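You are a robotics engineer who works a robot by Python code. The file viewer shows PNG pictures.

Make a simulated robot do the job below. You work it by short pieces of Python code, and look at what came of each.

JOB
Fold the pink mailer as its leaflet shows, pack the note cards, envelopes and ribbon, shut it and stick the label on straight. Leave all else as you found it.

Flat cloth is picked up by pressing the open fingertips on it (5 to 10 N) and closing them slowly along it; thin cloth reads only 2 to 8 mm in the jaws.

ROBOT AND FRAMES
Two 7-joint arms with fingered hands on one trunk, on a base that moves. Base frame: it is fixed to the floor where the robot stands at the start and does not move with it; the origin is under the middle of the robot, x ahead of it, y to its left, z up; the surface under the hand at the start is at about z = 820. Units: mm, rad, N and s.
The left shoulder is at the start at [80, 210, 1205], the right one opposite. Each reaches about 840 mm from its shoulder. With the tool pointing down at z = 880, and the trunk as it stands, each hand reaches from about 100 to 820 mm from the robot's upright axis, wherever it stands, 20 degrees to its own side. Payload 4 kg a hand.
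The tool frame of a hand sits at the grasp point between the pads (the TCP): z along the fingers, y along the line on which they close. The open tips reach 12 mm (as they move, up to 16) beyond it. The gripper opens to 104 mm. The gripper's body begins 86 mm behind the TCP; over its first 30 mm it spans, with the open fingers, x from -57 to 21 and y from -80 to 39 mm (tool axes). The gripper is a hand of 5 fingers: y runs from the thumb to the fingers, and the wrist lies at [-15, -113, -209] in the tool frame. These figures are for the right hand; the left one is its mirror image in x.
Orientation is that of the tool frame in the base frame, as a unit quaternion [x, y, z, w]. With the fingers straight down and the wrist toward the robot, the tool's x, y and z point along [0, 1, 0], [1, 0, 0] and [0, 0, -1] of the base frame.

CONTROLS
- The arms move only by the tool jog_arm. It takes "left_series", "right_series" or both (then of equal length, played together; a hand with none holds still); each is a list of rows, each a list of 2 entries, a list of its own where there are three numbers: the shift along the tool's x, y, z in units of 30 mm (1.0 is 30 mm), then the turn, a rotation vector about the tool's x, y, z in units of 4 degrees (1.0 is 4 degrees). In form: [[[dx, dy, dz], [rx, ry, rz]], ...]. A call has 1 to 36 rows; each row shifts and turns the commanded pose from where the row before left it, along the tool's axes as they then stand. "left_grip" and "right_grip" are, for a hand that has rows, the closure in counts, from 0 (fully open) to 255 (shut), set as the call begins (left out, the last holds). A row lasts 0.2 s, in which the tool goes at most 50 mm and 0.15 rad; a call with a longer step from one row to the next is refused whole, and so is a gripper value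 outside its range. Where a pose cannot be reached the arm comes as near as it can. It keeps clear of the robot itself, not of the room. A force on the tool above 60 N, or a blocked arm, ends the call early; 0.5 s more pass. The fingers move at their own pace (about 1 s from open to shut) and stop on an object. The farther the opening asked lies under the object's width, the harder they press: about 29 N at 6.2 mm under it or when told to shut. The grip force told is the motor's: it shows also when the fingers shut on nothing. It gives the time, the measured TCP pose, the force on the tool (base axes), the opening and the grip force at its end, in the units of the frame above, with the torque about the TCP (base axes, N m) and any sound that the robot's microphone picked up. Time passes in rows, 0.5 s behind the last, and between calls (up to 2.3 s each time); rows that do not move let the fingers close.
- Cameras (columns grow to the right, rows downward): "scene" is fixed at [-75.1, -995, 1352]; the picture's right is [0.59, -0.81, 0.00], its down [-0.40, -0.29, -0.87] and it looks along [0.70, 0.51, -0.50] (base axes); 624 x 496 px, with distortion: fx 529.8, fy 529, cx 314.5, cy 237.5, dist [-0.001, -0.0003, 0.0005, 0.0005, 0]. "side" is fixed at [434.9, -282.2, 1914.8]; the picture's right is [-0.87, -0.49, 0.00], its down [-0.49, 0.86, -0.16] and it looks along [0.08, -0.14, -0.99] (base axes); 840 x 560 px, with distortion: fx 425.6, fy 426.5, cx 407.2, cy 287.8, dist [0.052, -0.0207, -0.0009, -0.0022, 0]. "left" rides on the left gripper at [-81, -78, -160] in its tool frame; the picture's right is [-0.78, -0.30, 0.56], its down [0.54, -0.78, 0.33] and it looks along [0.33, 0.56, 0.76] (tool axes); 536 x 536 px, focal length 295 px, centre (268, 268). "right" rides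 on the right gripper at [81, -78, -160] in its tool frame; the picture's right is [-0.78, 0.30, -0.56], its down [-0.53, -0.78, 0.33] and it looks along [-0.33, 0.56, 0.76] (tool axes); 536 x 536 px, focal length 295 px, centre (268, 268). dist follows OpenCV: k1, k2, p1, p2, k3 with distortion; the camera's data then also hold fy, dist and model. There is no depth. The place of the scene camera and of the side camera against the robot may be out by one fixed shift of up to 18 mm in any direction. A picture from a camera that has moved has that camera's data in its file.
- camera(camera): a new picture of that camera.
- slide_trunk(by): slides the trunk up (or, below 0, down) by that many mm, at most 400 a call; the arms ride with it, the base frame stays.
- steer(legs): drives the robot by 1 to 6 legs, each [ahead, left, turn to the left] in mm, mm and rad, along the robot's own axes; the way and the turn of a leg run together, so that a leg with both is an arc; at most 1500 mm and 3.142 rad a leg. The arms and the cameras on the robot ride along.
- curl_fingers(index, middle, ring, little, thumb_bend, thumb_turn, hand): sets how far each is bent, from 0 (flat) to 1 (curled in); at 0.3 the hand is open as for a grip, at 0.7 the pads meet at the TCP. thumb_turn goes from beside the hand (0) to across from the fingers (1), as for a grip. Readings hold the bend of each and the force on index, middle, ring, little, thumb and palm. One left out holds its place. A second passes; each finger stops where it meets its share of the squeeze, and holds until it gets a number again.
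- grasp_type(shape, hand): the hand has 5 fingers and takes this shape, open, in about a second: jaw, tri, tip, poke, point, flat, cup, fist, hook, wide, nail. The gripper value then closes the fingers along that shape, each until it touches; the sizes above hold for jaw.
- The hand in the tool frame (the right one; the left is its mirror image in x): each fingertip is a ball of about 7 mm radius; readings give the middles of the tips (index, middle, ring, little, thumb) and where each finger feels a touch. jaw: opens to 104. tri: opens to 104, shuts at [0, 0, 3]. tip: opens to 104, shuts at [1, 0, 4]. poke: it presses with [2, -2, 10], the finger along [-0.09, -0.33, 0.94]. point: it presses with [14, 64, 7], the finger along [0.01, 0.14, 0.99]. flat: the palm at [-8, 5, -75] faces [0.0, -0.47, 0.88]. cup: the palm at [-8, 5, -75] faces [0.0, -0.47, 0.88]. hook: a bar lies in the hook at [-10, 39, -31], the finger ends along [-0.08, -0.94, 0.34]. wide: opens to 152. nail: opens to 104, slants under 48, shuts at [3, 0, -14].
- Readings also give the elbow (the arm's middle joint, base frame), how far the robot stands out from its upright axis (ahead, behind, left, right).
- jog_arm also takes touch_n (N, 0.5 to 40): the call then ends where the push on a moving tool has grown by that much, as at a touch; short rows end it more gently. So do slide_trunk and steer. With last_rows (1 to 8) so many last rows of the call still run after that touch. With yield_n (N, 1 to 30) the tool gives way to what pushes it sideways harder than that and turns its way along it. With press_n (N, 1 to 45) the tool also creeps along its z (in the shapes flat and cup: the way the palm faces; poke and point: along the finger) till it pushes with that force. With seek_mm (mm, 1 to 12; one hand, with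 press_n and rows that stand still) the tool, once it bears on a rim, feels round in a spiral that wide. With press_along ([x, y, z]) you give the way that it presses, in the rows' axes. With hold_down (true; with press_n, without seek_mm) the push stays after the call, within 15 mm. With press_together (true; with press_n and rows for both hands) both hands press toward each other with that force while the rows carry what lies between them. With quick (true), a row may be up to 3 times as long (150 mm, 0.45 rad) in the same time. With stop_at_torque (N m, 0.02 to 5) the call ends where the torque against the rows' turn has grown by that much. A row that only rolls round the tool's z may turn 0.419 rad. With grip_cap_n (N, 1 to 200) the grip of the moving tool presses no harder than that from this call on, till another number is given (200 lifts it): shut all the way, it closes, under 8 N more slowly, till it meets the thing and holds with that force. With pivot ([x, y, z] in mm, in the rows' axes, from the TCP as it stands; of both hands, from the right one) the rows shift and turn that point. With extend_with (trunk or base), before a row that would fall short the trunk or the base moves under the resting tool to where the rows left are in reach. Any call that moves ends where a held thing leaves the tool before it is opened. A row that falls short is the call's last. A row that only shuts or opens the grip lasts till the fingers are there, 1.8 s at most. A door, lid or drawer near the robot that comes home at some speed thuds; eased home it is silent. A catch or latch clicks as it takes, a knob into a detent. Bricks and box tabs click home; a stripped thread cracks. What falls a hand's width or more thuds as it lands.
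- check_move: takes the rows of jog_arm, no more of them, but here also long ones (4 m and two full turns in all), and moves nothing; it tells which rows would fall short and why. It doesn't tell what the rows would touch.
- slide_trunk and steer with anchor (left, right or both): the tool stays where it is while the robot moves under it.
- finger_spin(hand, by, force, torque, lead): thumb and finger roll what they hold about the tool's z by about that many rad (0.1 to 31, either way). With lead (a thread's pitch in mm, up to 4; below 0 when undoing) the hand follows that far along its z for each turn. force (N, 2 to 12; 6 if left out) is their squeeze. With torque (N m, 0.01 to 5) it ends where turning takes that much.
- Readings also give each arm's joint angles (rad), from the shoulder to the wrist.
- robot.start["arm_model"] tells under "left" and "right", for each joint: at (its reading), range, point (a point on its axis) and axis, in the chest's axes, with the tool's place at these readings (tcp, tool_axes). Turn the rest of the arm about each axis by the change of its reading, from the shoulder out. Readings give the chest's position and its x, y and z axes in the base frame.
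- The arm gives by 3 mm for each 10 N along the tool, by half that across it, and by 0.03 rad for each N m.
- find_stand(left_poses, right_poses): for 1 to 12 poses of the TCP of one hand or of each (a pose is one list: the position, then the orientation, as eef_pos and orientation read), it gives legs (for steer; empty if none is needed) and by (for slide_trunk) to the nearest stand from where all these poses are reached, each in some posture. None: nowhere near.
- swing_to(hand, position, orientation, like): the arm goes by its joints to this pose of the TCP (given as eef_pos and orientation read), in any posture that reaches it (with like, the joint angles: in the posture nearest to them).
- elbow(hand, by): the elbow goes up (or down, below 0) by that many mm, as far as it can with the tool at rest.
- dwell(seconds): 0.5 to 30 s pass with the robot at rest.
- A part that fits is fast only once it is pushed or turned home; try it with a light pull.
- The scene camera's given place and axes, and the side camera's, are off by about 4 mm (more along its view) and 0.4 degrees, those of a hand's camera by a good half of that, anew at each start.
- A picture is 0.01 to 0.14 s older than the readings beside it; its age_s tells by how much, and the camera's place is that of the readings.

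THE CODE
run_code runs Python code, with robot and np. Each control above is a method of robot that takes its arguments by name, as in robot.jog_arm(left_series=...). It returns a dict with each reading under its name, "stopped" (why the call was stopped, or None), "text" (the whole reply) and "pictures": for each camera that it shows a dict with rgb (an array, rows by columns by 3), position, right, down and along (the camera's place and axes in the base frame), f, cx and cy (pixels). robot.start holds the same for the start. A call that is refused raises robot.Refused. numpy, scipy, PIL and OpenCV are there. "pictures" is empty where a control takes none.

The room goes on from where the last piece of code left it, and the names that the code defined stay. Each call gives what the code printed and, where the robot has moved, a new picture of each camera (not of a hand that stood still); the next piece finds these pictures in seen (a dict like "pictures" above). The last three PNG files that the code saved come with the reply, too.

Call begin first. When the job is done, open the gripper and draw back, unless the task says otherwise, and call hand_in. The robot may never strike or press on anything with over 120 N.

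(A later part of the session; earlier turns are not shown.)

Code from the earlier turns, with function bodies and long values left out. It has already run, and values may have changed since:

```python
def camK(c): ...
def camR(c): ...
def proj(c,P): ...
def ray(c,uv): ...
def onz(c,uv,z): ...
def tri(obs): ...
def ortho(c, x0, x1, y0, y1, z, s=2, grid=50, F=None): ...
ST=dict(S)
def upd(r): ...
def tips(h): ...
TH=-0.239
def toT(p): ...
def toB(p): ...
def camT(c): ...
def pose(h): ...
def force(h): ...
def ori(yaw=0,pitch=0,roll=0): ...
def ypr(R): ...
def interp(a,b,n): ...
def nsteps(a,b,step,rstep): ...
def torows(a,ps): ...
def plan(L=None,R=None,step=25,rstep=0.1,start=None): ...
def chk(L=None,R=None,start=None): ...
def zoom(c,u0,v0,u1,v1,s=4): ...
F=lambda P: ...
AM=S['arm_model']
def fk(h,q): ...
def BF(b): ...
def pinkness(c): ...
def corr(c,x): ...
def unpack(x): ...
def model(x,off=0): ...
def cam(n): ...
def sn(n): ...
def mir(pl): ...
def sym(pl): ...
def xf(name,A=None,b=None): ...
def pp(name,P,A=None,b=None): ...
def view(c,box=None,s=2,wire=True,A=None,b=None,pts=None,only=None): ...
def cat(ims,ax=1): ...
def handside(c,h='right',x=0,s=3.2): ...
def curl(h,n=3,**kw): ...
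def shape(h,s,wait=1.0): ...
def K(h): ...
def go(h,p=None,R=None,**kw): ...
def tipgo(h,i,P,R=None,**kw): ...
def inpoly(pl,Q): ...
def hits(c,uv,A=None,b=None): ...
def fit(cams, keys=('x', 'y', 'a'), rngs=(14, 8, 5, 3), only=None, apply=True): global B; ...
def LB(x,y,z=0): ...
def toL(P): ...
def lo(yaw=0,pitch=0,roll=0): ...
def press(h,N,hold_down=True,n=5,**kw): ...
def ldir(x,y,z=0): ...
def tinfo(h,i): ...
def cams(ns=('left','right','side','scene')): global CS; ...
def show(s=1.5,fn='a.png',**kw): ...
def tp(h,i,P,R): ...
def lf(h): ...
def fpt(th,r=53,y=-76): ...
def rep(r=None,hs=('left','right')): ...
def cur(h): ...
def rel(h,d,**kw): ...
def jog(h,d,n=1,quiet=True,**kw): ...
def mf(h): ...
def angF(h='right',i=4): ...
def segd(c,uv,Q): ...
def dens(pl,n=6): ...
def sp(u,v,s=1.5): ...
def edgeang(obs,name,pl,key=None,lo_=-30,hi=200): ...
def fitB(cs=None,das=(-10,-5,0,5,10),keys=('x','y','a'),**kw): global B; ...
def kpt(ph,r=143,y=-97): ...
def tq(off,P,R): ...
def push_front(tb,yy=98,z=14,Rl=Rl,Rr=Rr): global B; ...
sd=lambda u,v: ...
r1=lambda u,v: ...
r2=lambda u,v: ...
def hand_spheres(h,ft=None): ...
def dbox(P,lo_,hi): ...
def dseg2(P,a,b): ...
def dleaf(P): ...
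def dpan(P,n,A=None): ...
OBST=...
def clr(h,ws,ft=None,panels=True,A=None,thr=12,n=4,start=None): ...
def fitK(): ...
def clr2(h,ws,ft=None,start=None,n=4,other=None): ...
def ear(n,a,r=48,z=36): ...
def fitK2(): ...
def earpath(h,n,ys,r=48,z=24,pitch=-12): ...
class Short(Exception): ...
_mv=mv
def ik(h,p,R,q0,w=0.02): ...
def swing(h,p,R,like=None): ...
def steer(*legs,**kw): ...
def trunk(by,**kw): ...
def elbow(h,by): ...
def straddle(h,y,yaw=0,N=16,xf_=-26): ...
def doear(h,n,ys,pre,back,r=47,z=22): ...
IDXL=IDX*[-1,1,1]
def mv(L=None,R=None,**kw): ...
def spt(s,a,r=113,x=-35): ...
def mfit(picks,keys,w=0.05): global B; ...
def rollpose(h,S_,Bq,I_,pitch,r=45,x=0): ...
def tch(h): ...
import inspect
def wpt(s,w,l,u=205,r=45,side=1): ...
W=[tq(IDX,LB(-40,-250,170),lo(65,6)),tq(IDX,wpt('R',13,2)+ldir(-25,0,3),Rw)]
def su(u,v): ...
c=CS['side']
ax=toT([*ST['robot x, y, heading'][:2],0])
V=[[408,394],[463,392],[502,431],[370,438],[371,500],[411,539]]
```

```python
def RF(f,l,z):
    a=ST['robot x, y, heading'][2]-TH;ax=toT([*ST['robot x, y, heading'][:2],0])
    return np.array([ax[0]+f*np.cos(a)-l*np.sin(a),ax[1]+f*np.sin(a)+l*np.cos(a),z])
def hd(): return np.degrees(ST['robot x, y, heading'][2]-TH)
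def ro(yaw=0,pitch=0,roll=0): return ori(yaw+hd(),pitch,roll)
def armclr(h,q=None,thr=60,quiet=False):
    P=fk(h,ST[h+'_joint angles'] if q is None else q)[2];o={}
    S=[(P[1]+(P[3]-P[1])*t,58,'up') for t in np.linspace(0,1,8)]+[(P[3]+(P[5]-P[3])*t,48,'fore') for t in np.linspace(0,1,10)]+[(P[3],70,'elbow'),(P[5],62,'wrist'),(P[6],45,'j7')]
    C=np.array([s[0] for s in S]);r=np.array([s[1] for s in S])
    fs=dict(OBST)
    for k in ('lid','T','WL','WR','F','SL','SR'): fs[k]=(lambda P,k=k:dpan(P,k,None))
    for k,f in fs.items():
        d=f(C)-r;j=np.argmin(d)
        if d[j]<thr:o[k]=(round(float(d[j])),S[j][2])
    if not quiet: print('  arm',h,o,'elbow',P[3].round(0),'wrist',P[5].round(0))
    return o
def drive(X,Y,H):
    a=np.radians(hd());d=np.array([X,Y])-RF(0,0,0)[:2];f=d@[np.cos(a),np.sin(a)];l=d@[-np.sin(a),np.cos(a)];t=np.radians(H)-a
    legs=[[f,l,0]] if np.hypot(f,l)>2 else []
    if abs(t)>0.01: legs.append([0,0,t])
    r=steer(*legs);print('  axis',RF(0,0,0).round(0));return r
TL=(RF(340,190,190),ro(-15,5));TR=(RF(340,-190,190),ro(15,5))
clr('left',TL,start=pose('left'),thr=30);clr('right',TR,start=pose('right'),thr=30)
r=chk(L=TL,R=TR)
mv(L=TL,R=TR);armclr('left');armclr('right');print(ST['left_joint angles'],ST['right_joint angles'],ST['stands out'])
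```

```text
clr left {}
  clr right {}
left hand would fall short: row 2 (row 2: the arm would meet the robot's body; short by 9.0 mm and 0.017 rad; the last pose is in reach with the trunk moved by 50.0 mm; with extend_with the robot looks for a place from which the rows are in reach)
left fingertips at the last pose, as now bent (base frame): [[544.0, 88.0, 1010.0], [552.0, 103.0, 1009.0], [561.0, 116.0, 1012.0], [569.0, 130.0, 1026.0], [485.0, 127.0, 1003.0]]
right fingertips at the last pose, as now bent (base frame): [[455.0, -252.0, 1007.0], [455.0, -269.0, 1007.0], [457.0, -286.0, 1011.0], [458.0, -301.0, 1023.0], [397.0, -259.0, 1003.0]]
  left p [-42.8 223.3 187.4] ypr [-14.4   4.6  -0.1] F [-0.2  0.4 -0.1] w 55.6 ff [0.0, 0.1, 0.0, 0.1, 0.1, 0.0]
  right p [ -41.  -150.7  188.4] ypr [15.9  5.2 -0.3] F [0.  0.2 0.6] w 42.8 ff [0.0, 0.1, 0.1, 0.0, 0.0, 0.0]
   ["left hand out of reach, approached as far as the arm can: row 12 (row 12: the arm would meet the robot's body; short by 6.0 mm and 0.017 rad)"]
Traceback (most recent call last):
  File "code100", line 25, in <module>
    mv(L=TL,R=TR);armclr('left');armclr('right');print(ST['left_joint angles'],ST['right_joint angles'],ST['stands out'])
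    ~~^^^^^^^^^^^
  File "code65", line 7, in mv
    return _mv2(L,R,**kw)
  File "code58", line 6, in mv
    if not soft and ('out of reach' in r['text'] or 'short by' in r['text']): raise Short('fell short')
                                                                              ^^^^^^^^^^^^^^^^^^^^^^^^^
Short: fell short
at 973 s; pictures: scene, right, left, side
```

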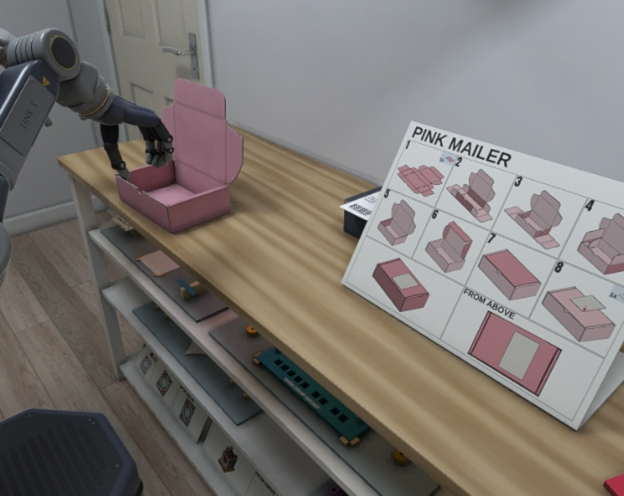

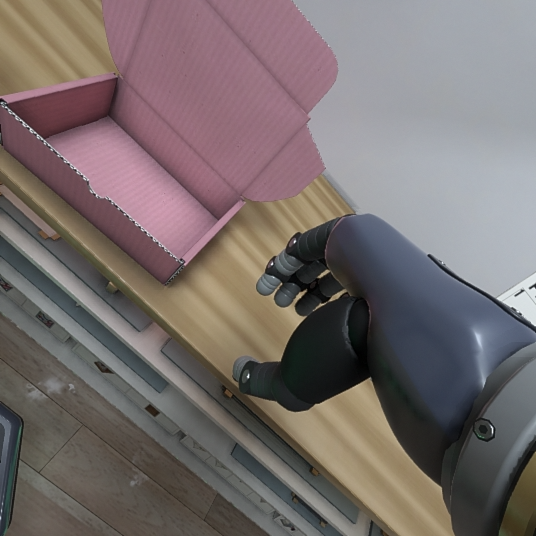

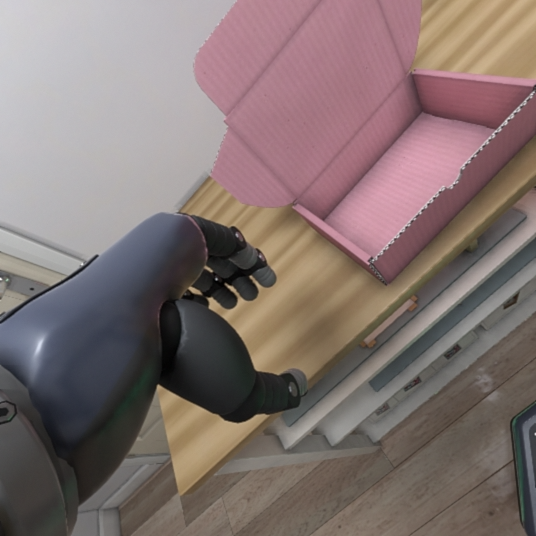

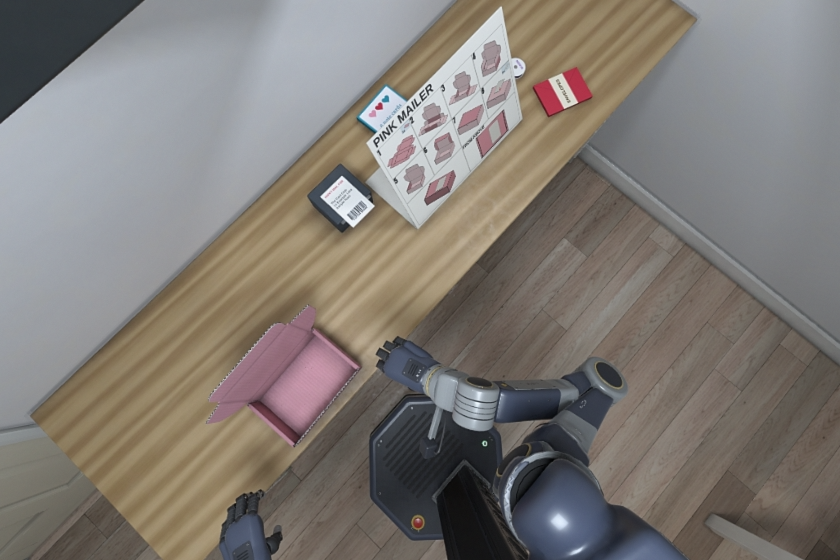

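```python
cams();fit(list(CS.values()),keys=('x','y','a','K','lid','WR','WL'),only=['base','SR','K','lid','T','WR','WL','SL','F'],rngs=(8,6,4,3))
print(ST['left_joint angles'],ST['right_joint angles'],ST['stands out'])
trunk(170)
drive(-385,-560,0)
drive(-330,-560,-55)
armclr('left');armclr('right');print(ST['stands out'])
```

```text
fit {'x': 99.7, 'y': 39.5, 'a': 3.5, 'K': 91.5, 'lid': -7.3, 'WR': -4.8, 'WL': 0.9} med 0.77 {'base': 68, 'SR': 23, 'T': 102, 'WR': 100, 'WL': 79, 'SL': 119, 'F': 67, 'lid': 4}
[1.707, 0.508, -1.721, 2.519, 0.506, -1.593, 0.218] [1.674, 0.791, -1.745, 2.517, 0.627, -1.421, 0.405] [407.0, 270.0, 422.0, 498.0]
  left p [-42.3 222.7 357.9] ypr [-14.4   4.6  -0.1] F [ 0.6  0.6 -0.7] w 55.6 ff [0.0, 0.0, 0.0, 0.0, 0.0, 0.0]
  right p [ -41.6 -151.2  357.6] ypr [15.8  5.2 -0.1] F [0.3 0.4 0.3] w 42.8 ff [0.0, 0.0, 0.1, 0.0, 0.0, 0.1]
  chest [-379.6    36.82  603.8 ]
  left p [ -44.2 -376.5  357.9] ypr [-14.8   4.7   0. ] F [ 0.7  0.3 -0.7] w 55.6 ff [0.0, 0.0, 0.1, 0.0, 0.0, 0.0]
  right p [ -45.6 -749.8  359.6] ypr [15.5  5.2 -0.1] F [ 0.1 -0.7  0.3] w 42.8 ff [0.0, 0.1, 0.0, 0.0, 0.1, 0.0]
  chest [-381.63 -558.89  603.2 ] -0.1
  axis [-384. -558.    0.]
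  left p [  16.  -732.9  358.3] ypr [-69.7   4.7   0.1] F [-0.3  0.2  0.1] w 55.6 ff [0.0, 0.0, 0.1, 0.0, 0.0, 0.0]
  right p [-291.9 -947.3  359.4] ypr [-39.5   5.3  -0.2] F [-1.5  0.3  1.5] w 42.8 ff [0.1, 0.1, 0.0, 0.1, 0.0, 0.0]
  chest [-330.25 -561.09  605.  ] -54.9
  axis [-329. -557.    0.]
  arm left {} elbow [ -17. -393.  343.] wrist [ -18. -603.  558.]
  arm right {} elbow [-654. -833.  396.] wrist [-405. -871.  559.]
[407.0, 270.0, 421.0, 497.0]
at 983 s; pictures: scene, right, left, side
```

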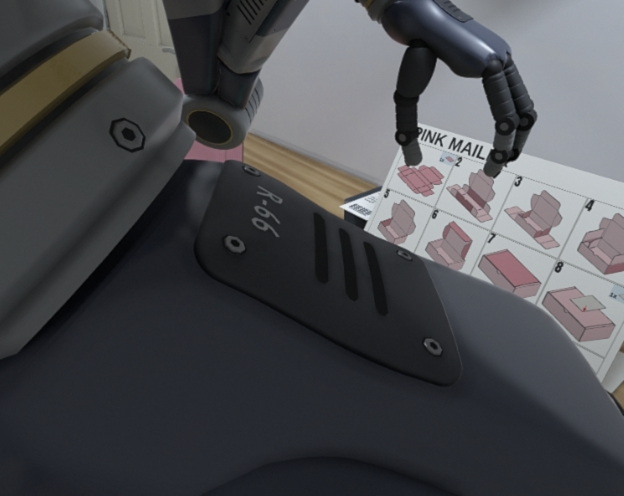

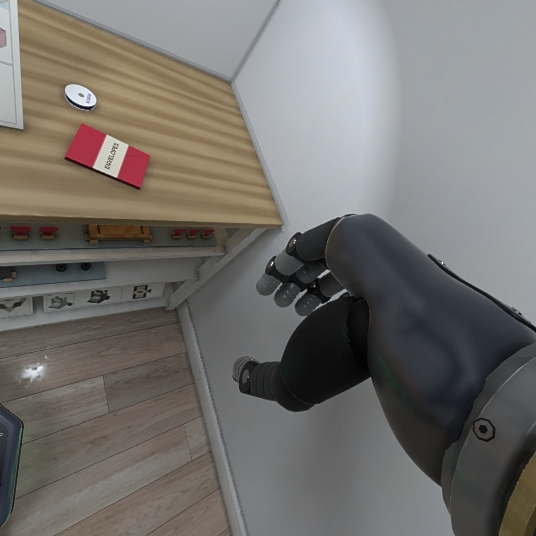

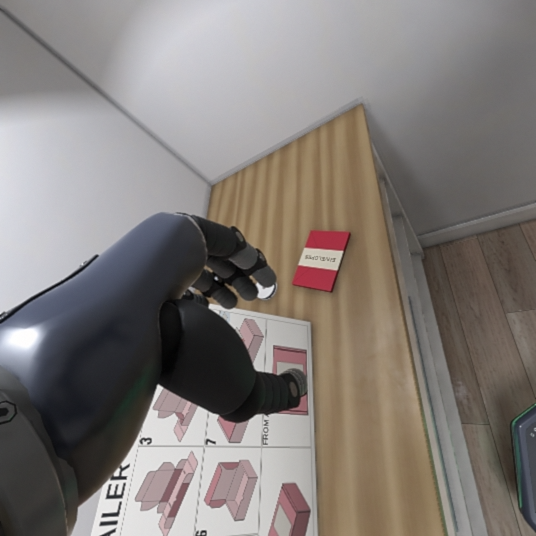

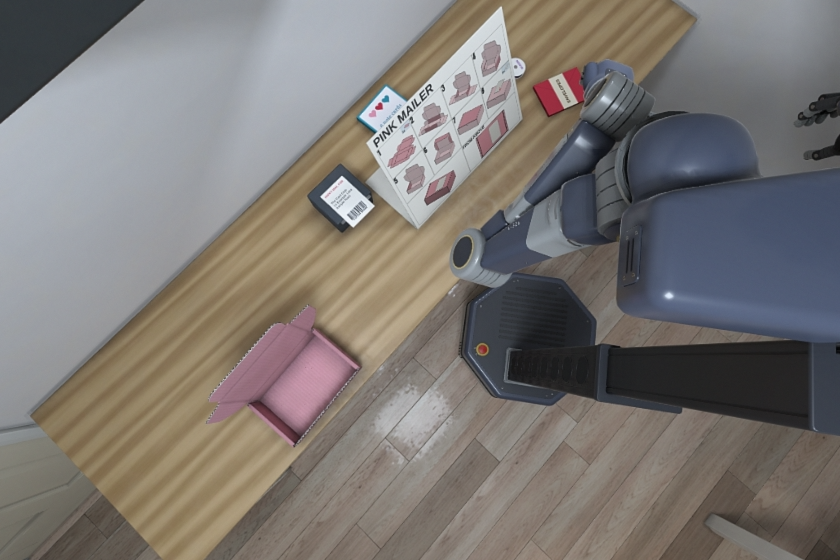

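```python
cams();V1=dict(CS)
cat([view(V1['right'],(0,60,180,200),5,wire=False),view(V1['left'],(230,210,370,350),5,wire=False)]).save('a.png')
q0=np.array(ST['left_joint angles'])
rodft=[[-12,95.7,-24.5],[8.8,-19.9,-40.3],[22.7,-23.3,-42.3],[33.1,-20.8,-33.7],[-97,-110,-52]]
for yaw,pt in [(0,-42),(-20,-42),(-35,-42),(-35,-35)]:
  for P in ([462,-690,12],[462,-500,12]):
    w=tq(IDXL,P,ori(yaw,pt));q,e=ik('left',*w,[0.5,1.2,-1.3,1,1.5,-1.2,0])
    print(yaw,pt,P,q.round(2),round(e,2));armclr('left',q);clr('left',w,ft=rodft,thr=50,panels=False)
```

```text
0 -42 [462, -690, 12] [ 0.7   1.05 -1.52  0.03  1.52 -1.06  0.3 ] 3.93
  arm left {'leaf': (11, 'j7')} elbow [ 143. -553.  455.] wrist [ 386. -651.  309.]
  clr left {'table': (5.6, 'f0', 0), 'leaf': (-7.6, 'th', 0)}
0 -42 [462, -500, 12] [ 1.04  1.04 -1.5   0.03  1.48 -1.08 -0.03] 2.38
  arm left {'leaf': (22, 'fore')} elbow [ 142. -465.  452.] wrist [ 403. -475.  302.]
  clr left {'table': (5.6, 'f0', 0), 'disp': (28.7, 'f3', 0), 'leaf': (-7.6, 'th', 0)}
-20 -42 [462, -690, 12] [ 0.72  1.06 -1.56  0.03  1.53 -1.06 -0.05] 4.48
  arm left {'leaf': (17, 'j7')} elbow [ 145. -548.  458.] wrist [ 391. -641.  312.]
  clr left {'table': (5.6, 'f0', 0), 'wall': (46.6, 'wrist', 0), 'leaf': (-6.8, 'th', 0)}
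-20 -42 [462, -500, 12] [ 1.06  1.05 -1.55  0.03  1.48 -1.07 -0.38] 3.18
  arm left {'leaf': (26, 'fore')} elbow [ 143. -460.  455.] wrist [ 404. -467.  306.]
  clr left {'table': (5.6, 'f0', 0), 'wall': (46.6, 'wrist', 0), 'disp': (15.3, 'f3', 0), 'label': (37.7, 'f3', 0), 'leaf': (-6.8, 'th', 0)}
-35 -42 [462, -690, 12] [ 0.73  1.06 -1.58  0.03  1.53 -1.05 -0.32] 5.07
  arm left {'leaf': (22, 'wrist')} elbow [ 147. -545.  460.] wrist [ 394. -635.  314.]
  clr left {'table': (5.6, 'f0', 0), 'wall': (36.6, 'wrist', 0), 'leaf': (-6.2, 'th', 0)}
-35 -42 [462, -500, 12] [ 1.06  1.05 -1.58  0.03  1.5  -1.05 -0.64] 3.9
  arm left {'leaf': (29, 'fore')} elbow [ 144. -458.  457.] wrist [ 406. -463.  309.]
  clr left {'table': (5.6, 'f0', 0), 'wall': (36.6, 'wrist', 0), 'disp': (12.4, 'f3', 0), 'label': (35.7, 'f3', 0), 'leaf': (-6.2, 'th', 0)}
-35 -35 [462, -690, 12] [ 0.75  1.03 -1.51  0.03  1.51 -0.94 -0.36] 3.18
  arm left {'leaf': (9, 'wrist')} elbow [ 142. -539.  450.] wrist [ 388. -623.  299.]
  clr left {'table': (5.6, 'f0', 0), 'leaf': (-7.1, 'th', 0)}
-35 -35 [462, -500, 12] [ 1.1   1.03 -1.49  0.03  1.49 -0.96 -0.72] 2.4
  arm left {'leaf': (14, 'fore')} elbow [ 137. -449.  448.] wrist [ 396. -444.  295.]
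  clr left {'table': (5.6, 'f0', 0), 'disp': (-0.2, 'f3', 0), 'label': (22.4, 'f3', 0), 'leaf': (-7.1, 'th', 0)}
at 983 s; pictures: a.png
```

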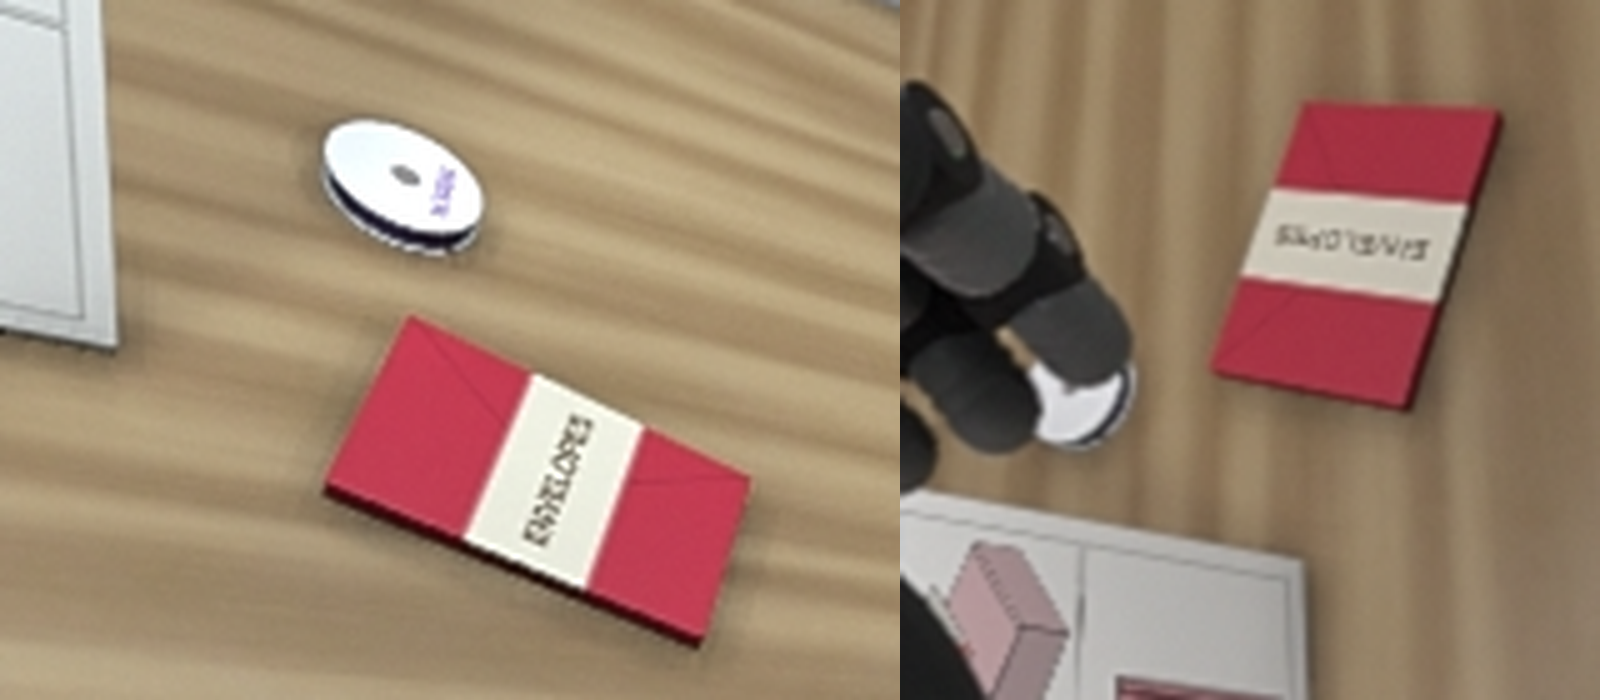

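```python
c=CS['side']
for z in (-700,-620): print(z,onz(c,[[463,347],[467,303],[496,398],[505,277]],z).round(0).tolist())
cr=V1['right']
trunk(-110)
go('left',RF(400,260,300),ro(0,-15))
curl('left',4,index=0,middle=0,ring=1,little=1,thumb_bend=0.9,thumb_turn=1)
upd(robot.dwell(seconds=1.5))
print(ST['left_fingertips'],ST['left_bend'],ST['left_finger forces'],ST['left_joint angles'])
view(cr,(0,200,300,400),4,wire=False,pts=np.array([[x,y,z] for x in(0,) for y in(-1400,-1200,-1000) for z in(0,-820,-700)],float)).save('a.png')
```

```text
-700 [[-173.0, -370.0, -700.0], [-62.0, -519.0, -700.0], [-408.0, -310.0, -700.0], [-106.0, -713.0, -700.0]]
-620 [[-168.0, -361.0, -620.0], [-61.0, -503.0, -620.0], [-392.0, -304.0, -620.0], [-103.0, -689.0, -620.0]]
  left p [  15.1 -734.   248. ] ypr [-69.7   4.8   0.1] F [0.2 0.1 0. ] w 55.6 ff [0.0, 0.0, 0.1, 0.0, 0.0, 0.0]
  right p [-292.  -948.4  250.1] ypr [-39.4   5.1  -0.1] F [ 0.9 -0.2  0.6] w 42.8 ff [0.0, 0.0, 0.1, 0.0, 0.0, 0.1]
  chest [-328.37 -563.72  494.7 ]
  left p [ 115.1 -736.7  298.7] ypr [-55.3 -15.   -0.3] F [-0.6 -0.   0.5] w 55.6 ff [0.0, 0.0, 0.0, 0.0, 0.0, 0.0]
[[-10.7, 82.0, -10.6], [10.8, 105.5, -19.2], [23.0, -19.9, -51.1], [33.0, -20.2, -48.1], [-7.5, 23.4, -14.8]] [0.11, 0.0, 0.94, 0.9, 0.89, 1.0] [0.0, 0.0, 0.1, 0.0, 0.1, 0.0] [1.143, 1.127, -1.1, 2.07, 1.08, -1.868, 0.63]
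at 993 s; pictures: scene, right, left, side, a.png
```

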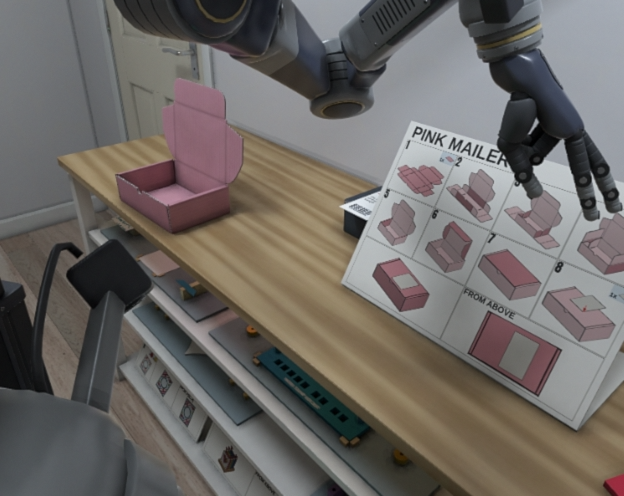

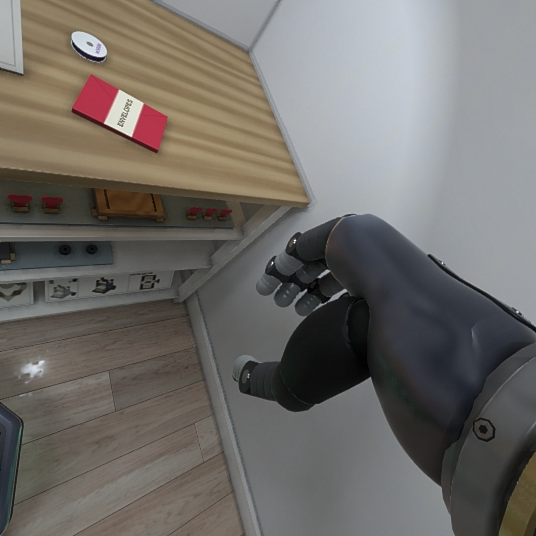

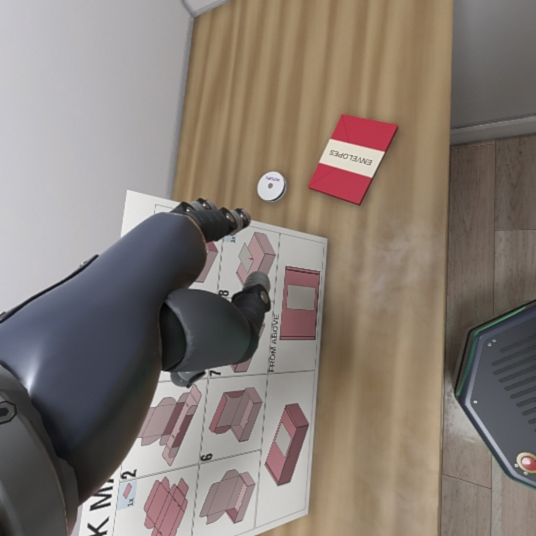

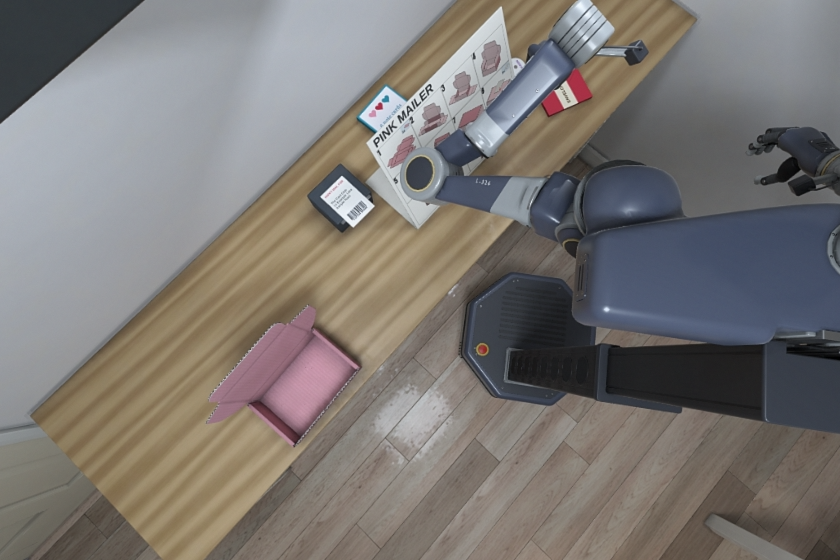

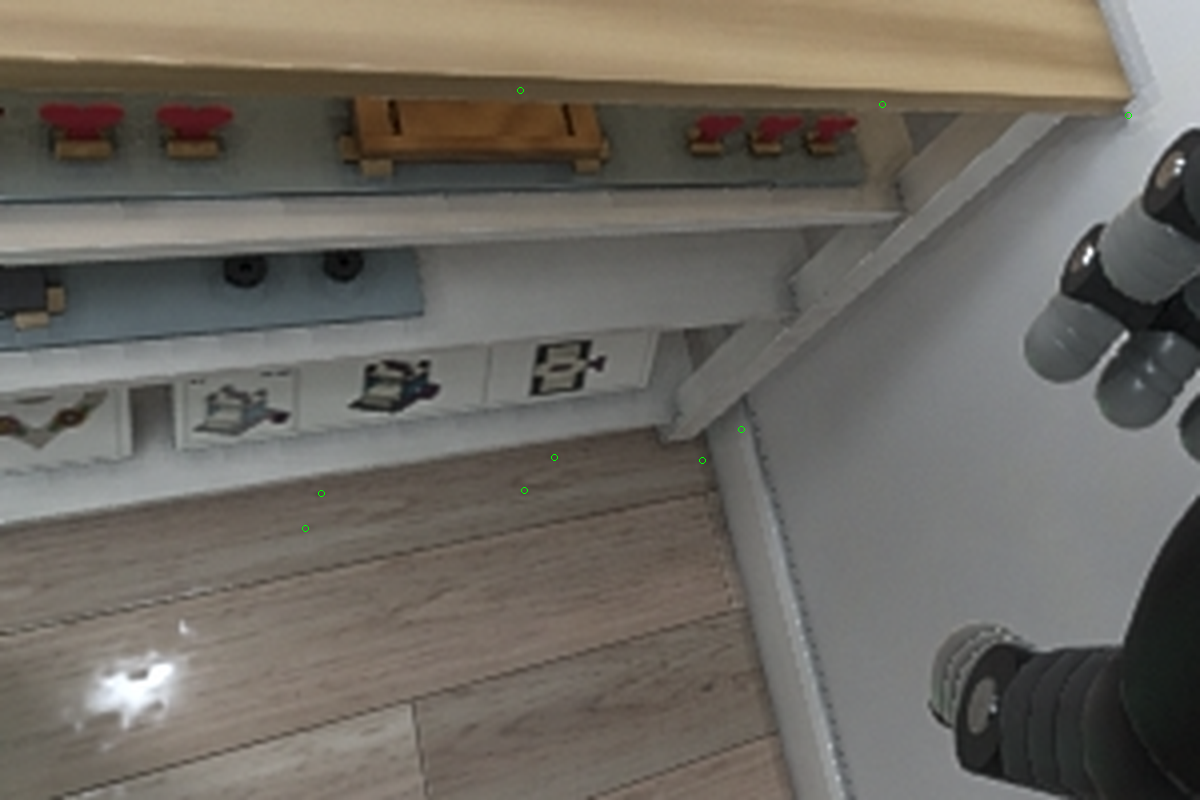

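```python
V2=dict(cams())
curl('left',3,index=0,middle=0)
print(ST['left_fingertips'],ST['left_bend'])
drive(-288,-545,-57)
MIDR=np.array(ST['left_fingertips'][1])
Rv=ori(-30,-43)
W=[tq(MIDR,[300,-640,340],ori(-40,-30)),tq(MIDR,[440,-575,310],Rv)]
clr('left',W,start=pose('left'),thr=60,panels=False)
q=np.array(ST['left_joint angles'])
for w in W+[tq(MIDR,[462,y,z],Rv) for y,z in((-575,150),(-575,28),(-690,12),(-400,28))]:
    q,e=ik('left',*w,q);print(q.round(2),round(e,2));armclr('left',q);clr('left',w,thr=50,panels=False)
r=chk(L=W)
```

```text
Traceback (most recent call last):
  File "code104", line 1, in <module>
    V2=dict(cams())
ValueError: dictionary update sequence element #0 has length 9; 2 is required
at 993 s; pictures: none, as the robot has not moved
```

```python
cams();V2=dict(CS)
curl('left',3,index=0,middle=0)
print(ST['left_fingertips'],ST['left_bend'])
drive(-288,-545,-57)
MIDR=np.array(ST['left_fingertips'][1])
Rv=ori(-30,-43)
W=[tq(MIDR,[300,-640,340],ori(-40,-30)),tq(MIDR,[440,-575,310],Rv)]
clr('left',W,start=pose('left'),thr=60,panels=False)
q=np.array(ST['left_joint angles'])
for w in W+[tq(MIDR,[462,y,z],Rv) for y,z in((-575,150),(-575,28),(-690,12),(-400,28))]:
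    q,e=ik('left',*w,q);print(q.round(2),round(e,2));armclr('left',q);clr('left',w,thr=50,panels=False)
r=chk(L=W)
```

```text
[[-10.0, 81.3, -8.6], [10.8, 105.5, -19.2], [23.8, -10.0, -63.4], [34.9, -13.2, -63.2], [-7.5, 23.4, -14.8]] [0.13, 0.0, 1.0, 0.98, 0.89, 1.0]
  left p [ 147.8 -740.2  298.7] ypr [-56.9 -15.2   0. ] F [-0.1  0.4  0.6] w 42.4 ff [0.0, 0.0, 0.1, 0.0, 0.1, 0.0]
  right p [-265.4 -936.3  248.1] ypr [-41.5   5.2  -0.1] F [-0.6  0.7 -0.1] w 42.8 ff [0.0, 0.0, 0.0, 0.1, 0.0, 0.0]
  chest [-289.15 -550.25  494.4 ] -57.0
  axis [-288. -549.    0.]
  clr left {'leaf': (57.2, 'f0', 1)}
[ 1.57  1.49 -1.03  1.84  1.57 -2.01  0.53] 0.0
  arm left {} elbow [ 171. -324.  461.] wrist [ 230. -576.  614.]
  clr left {}
[ 1.38  1.61 -1.21  1.05  1.43 -2.01  0.12] 0.0
  arm left {} elbow [ 201. -371.  498.] wrist [ 416. -556.  598.]
  clr left {}
[ 1.36  1.34 -1.37  0.96  1.27 -1.71  0.04] 0.0
  arm left {'wall': (40, 'wrist')} elbow [ 195. -379.  423.] wrist [ 438. -556.  438.]
  clr left {}
[ 1.3   1.16 -1.45  0.77  1.19 -1.46 -0.04] 0.0
  arm left {'wall': (40, 'wrist'), 'leaf': (25, 'fore')} elbow [ 186. -402.  372.] wrist [ 438. -556.  316.]
  clr left {'table': (21.0, 'f1', 0), 'leaf': (31.0, 'th', 0)}
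[ 0.95  1.17 -1.4   0.52  1.23 -1.41  0.06] 0.0
  arm left {'wall': (40, 'wrist'), 'leaf': (18, 'fore')} elbow [ 205. -495.  373.] wrist [ 438. -671.  300.]
  clr left {'table': (5.0, 'f1', 0), 'leaf': (28.5, 'th', 0)}
[ 1.59  1.18 -1.47  0.69  1.2  -1.43 -0.4 ] 0.0
  arm left {'wall': (40, 'wrist'), 'leaf': (53, 'fore')} elbow [ 148. -329.  379.] wrist [ 438. -381.  316.]
  clr left {'table': (21.0, 'f1', 0), 'disp': (-1.2, 'th', 0), 'label': (-1.2, 'th', 0), 'leaf': (32.8, 'cam', 0)}
every row is in reach
left fingertips at the last pose, as now bent (base frame): [[766.0, -784.0, 1139.0], [799.0, -786.0, 1129.0], [769.0, -738.0, 1241.0], [778.0, -732.0, 1243.0], [741.0, -755.0, 1182.0]]
at 999 s; pictures: scene, right, left, side
```

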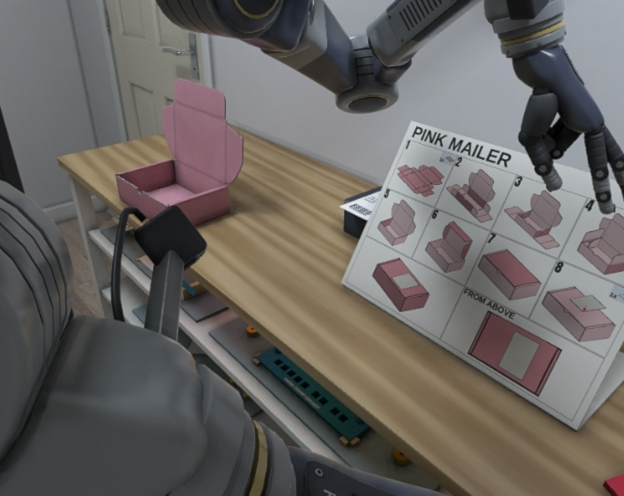

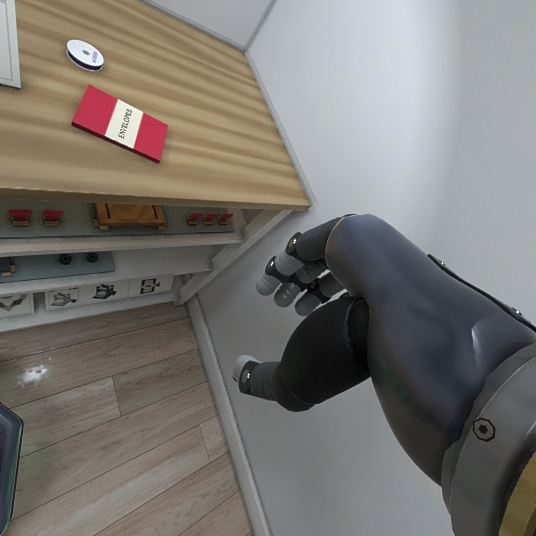

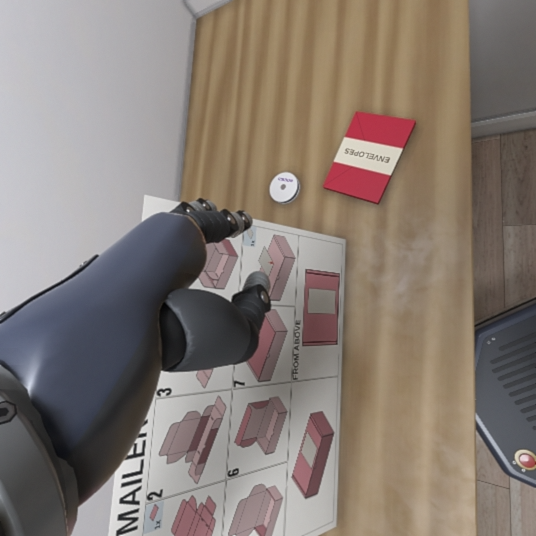

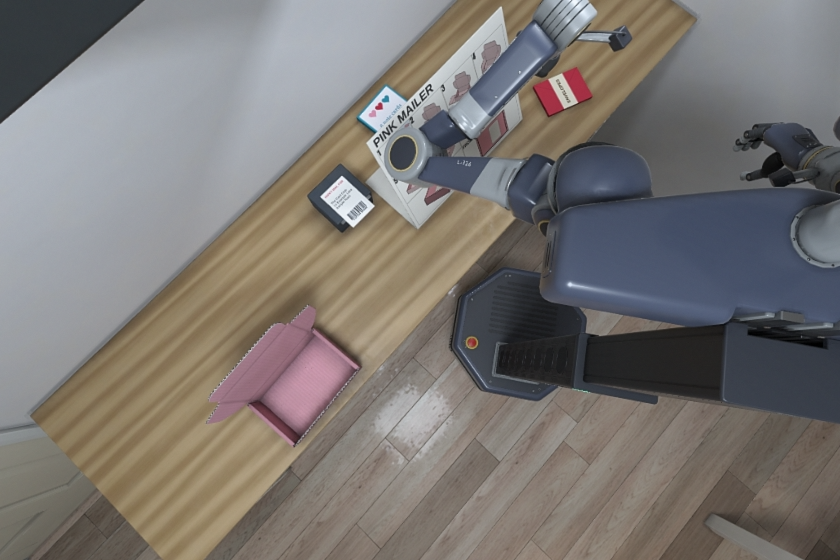

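```python
mv(L=W,step=20,soft=True);armclr('left');print(ST['left_joint angles'])
elbow('left',60);armclr('left')
cams();V3=dict(CS)
LEAF=np.array([[170,-437,0],[170,-861,0],[324,-437,268],[324,-861,268],[367,-437,0],[367,-861,0],[535,-437,0],[535,-861,0],[419,-413,74],[419,-293,74]],float)
view(CS['left'],s=2.4,wire=False,pts=LEAF).save('a.png')
```

```text
left p [ 358.2 -538.9  367. ] ypr [-30.  -42.9  -0. ] F [-0.4  0.4  0.4] w 42.6 ff [0.0, 0.1, 0.0, 0.0, 0.0, 0.0]
  arm left {} elbow [ 192. -359.  545.] wrist [ 415. -553.  598.]
[1.429, 1.751, -1.459, 1.059, 1.689, -1.855, 0.127]
  elbow left [ 190. -361.  555.] [1.429, 1.785, -1.513, 1.056, 1.745, -1.826, 0.12]
  arm left {} elbow [ 191. -361.  555.] wrist [ 416. -555.  598.]
at 1004 s; pictures: scene, left, side, a.png
```

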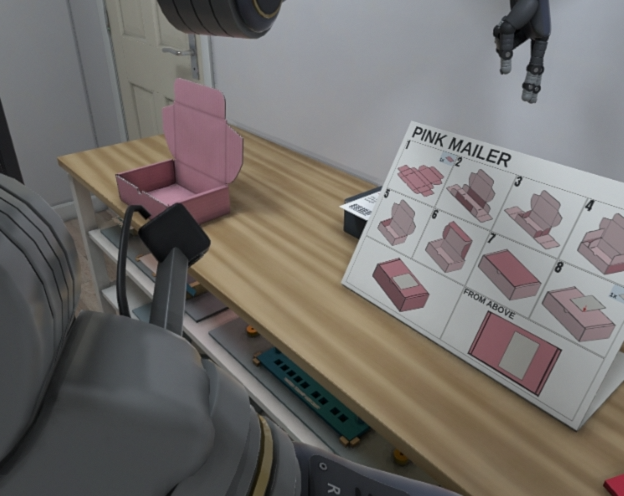

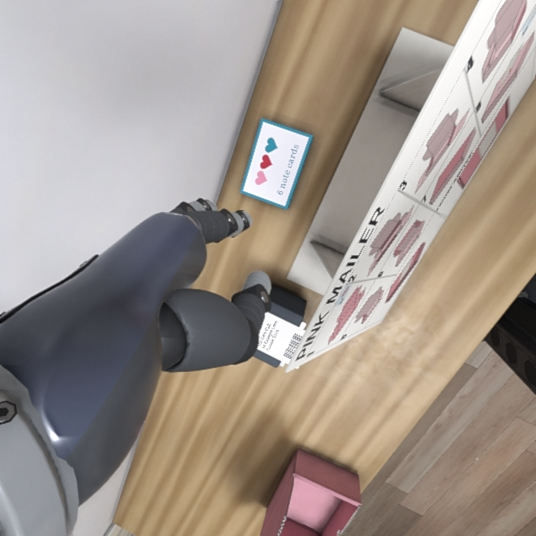

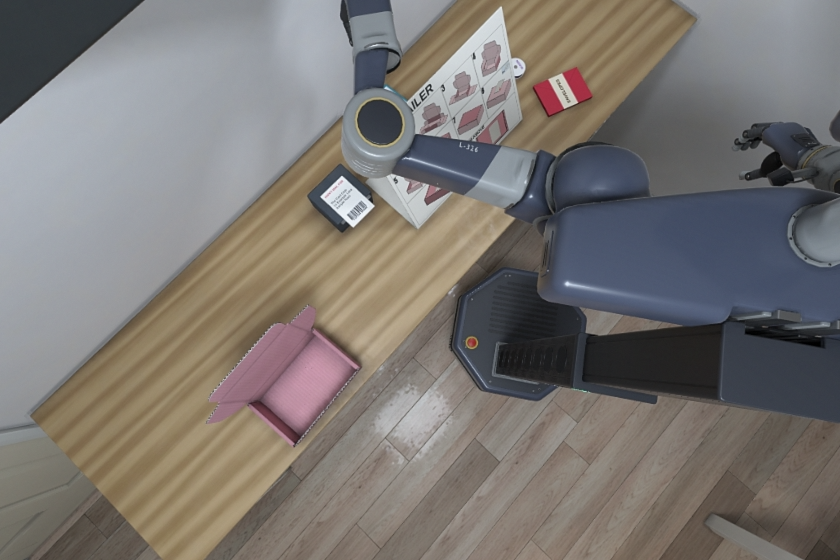

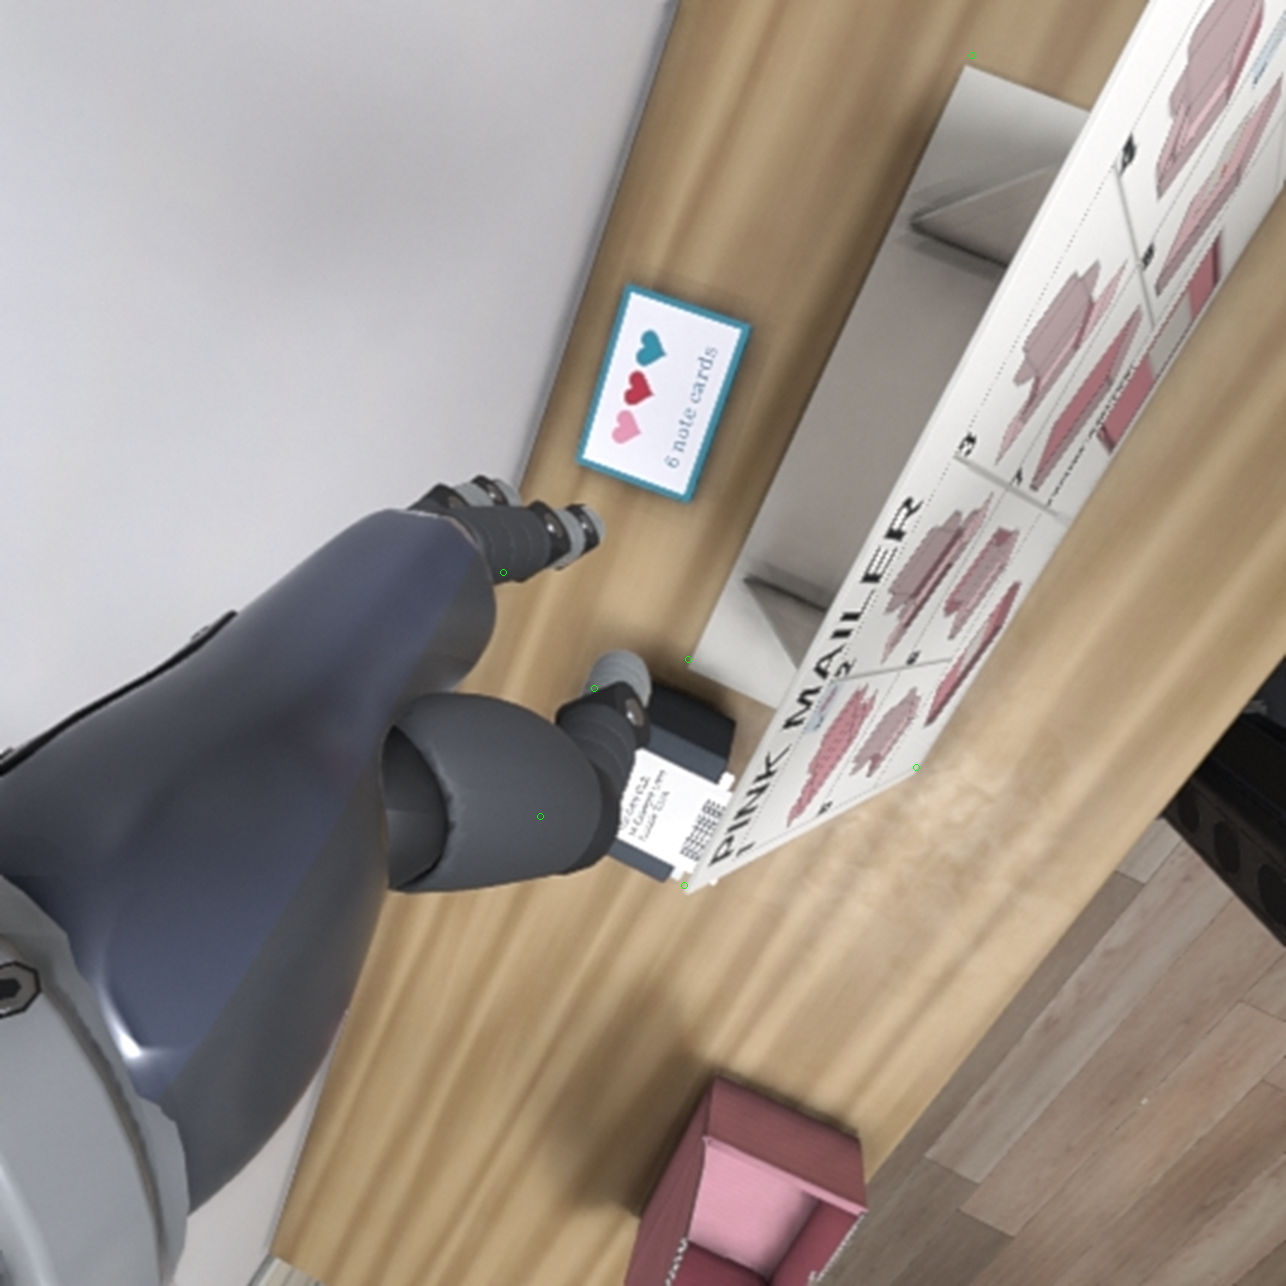

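```python
cl=V3['left'];cs=V1['side']
def lp(u,v): return np.array([u,v])/2.4
print(tri([(cl,lp(627,284)),(cs,su(223,339))]),tri([(cl,lp(577,461)),(cs,su(110,466))]))
for z in (15,20,25): print(z,onz(cl,[lp(627,284),lp(751,324),lp(690,502),lp(577,461)],z).round(1).tolist())
print('plate',onz(cl,[lp(965,66),lp(689,667)],2).round(0),'braces',onz(cl,[lp(910,222),lp(745,578)],2).round(0))
print('wall',onz(cl,[lp(678,5),lp(527,476),lp(277,1253)],0).round(0))
print(cl['position'])
view(cl,(220,100,330,220),8,wire=False).save('a.png')
# brace edge: plane Y=const
for uv,Y in (((797,668),-500),((1062,162),-790)):
    r=ray(cl,lp(*uv))[0];print(cl['position']+r*(Y-cl['position'][1])/r[1])
```

```text
(array([ 511.06, -670.9 ,   24.  ]), [0.8011972074382401, 0.8011972074381609]) (array([ 500.51, -549.83,   28.15]), [0.9472481179028666, 0.9472481179027832])
15 [[514.4, -671.2, 15.0], [424.9, -678.8, 15.0], [415.1, -554.2, 15.0], [505.0, -547.2, 15.0]]
20 [[512.9, -670.8, 20.0], [424.3, -678.4, 20.0], [414.6, -554.9, 20.0], [503.6, -548.1, 20.0]]
25 [[511.5, -670.4, 25.0], [423.7, -677.9, 25.0], [414.1, -555.7, 25.0], [502.3, -548.9, 25.0]]
plate [[ 369. -854.    2.]
 [ 364. -432.    2.]] braces [[ 358. -770.    2.]
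 [ 355. -517.    2.]]
wall [[ 548. -831.    0.]
 [ 543. -518.    0.]
 [ 524.  556.    0.]]
[ 363.12 -633.21  536.49]
[ 302.1  -500.    100.57]
[ 305.38 -790.    106.69]
at 1004 s; pictures: a.png
```

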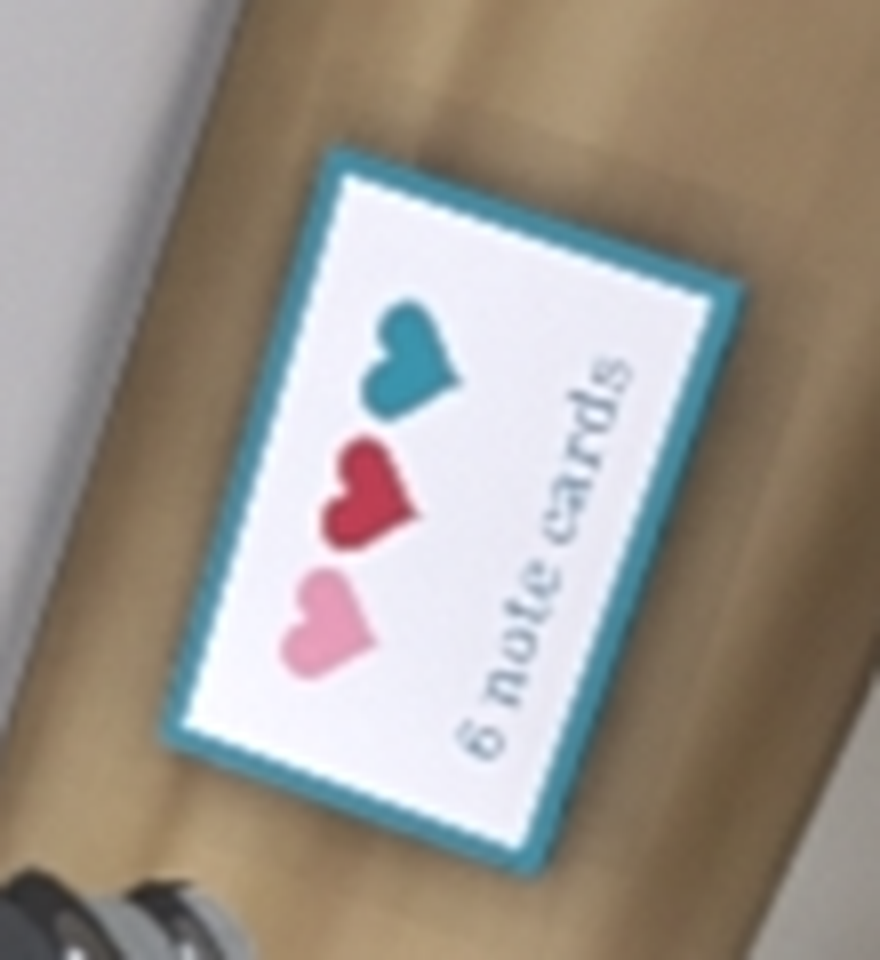

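```python
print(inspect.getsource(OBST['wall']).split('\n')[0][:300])
def dleaf2(P):
    dy=np.maximum(np.maximum(P[:,1]+433,-860-P[:,1]),0)
    d=np.hypot(np.minimum(dseg2(P[:,[0,2]],(168,0),(326,268)),dseg2(P[:,[0,2]],(168,2),(368,2))),dy)
    for Y in(-517,-770):
        ins=(P[:,0]<358-P[:,2]*0.52)&(P[:,0]>168+P[:,2]*0.58)
        d=np.minimum(d,np.hypot(np.where(ins,0,dseg2(P[:,[0,2]],(358,0),(268,172))),np.maximum(abs(P[:,1]-Y)-4,0)))
    return d
OBST['leaf']=dleaf2
OBST['wall']=lambda P:(533-0.015*P[:,1])-P[:,0]
Rv=ori(-45,-44)
for z in (220,140,80):
    w=tq(MIDR,[461,-578,z],Rv)
    q,e=ik('left',*w,ST['left_joint angles']);o=armclr('left',q);b=clr('left',w,thr=50,panels=False)
    if min([v[0] for v in o.values()]+[99])<20: break
    go('left',*w,step=15,touch_n=4,quiet=True);armclr('left')
cams();view(CS['left'],s=2,wire=False).save('a.png')
```

```text
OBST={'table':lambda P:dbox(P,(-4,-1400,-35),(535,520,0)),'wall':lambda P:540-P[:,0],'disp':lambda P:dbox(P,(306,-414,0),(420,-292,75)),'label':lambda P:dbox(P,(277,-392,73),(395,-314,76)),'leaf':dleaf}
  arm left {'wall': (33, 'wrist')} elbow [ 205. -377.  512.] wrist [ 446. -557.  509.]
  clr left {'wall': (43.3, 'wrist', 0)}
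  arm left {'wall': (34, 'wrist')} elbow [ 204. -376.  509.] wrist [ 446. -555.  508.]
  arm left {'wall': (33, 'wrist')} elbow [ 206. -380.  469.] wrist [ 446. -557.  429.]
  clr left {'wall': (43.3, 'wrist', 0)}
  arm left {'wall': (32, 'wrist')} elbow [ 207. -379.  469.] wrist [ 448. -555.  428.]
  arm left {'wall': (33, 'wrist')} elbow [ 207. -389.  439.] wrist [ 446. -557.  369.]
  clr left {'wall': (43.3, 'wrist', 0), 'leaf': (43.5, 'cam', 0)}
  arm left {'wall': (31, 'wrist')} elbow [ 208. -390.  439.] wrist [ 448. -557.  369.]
at 1016 s; pictures: scene, left, side, a.png
```

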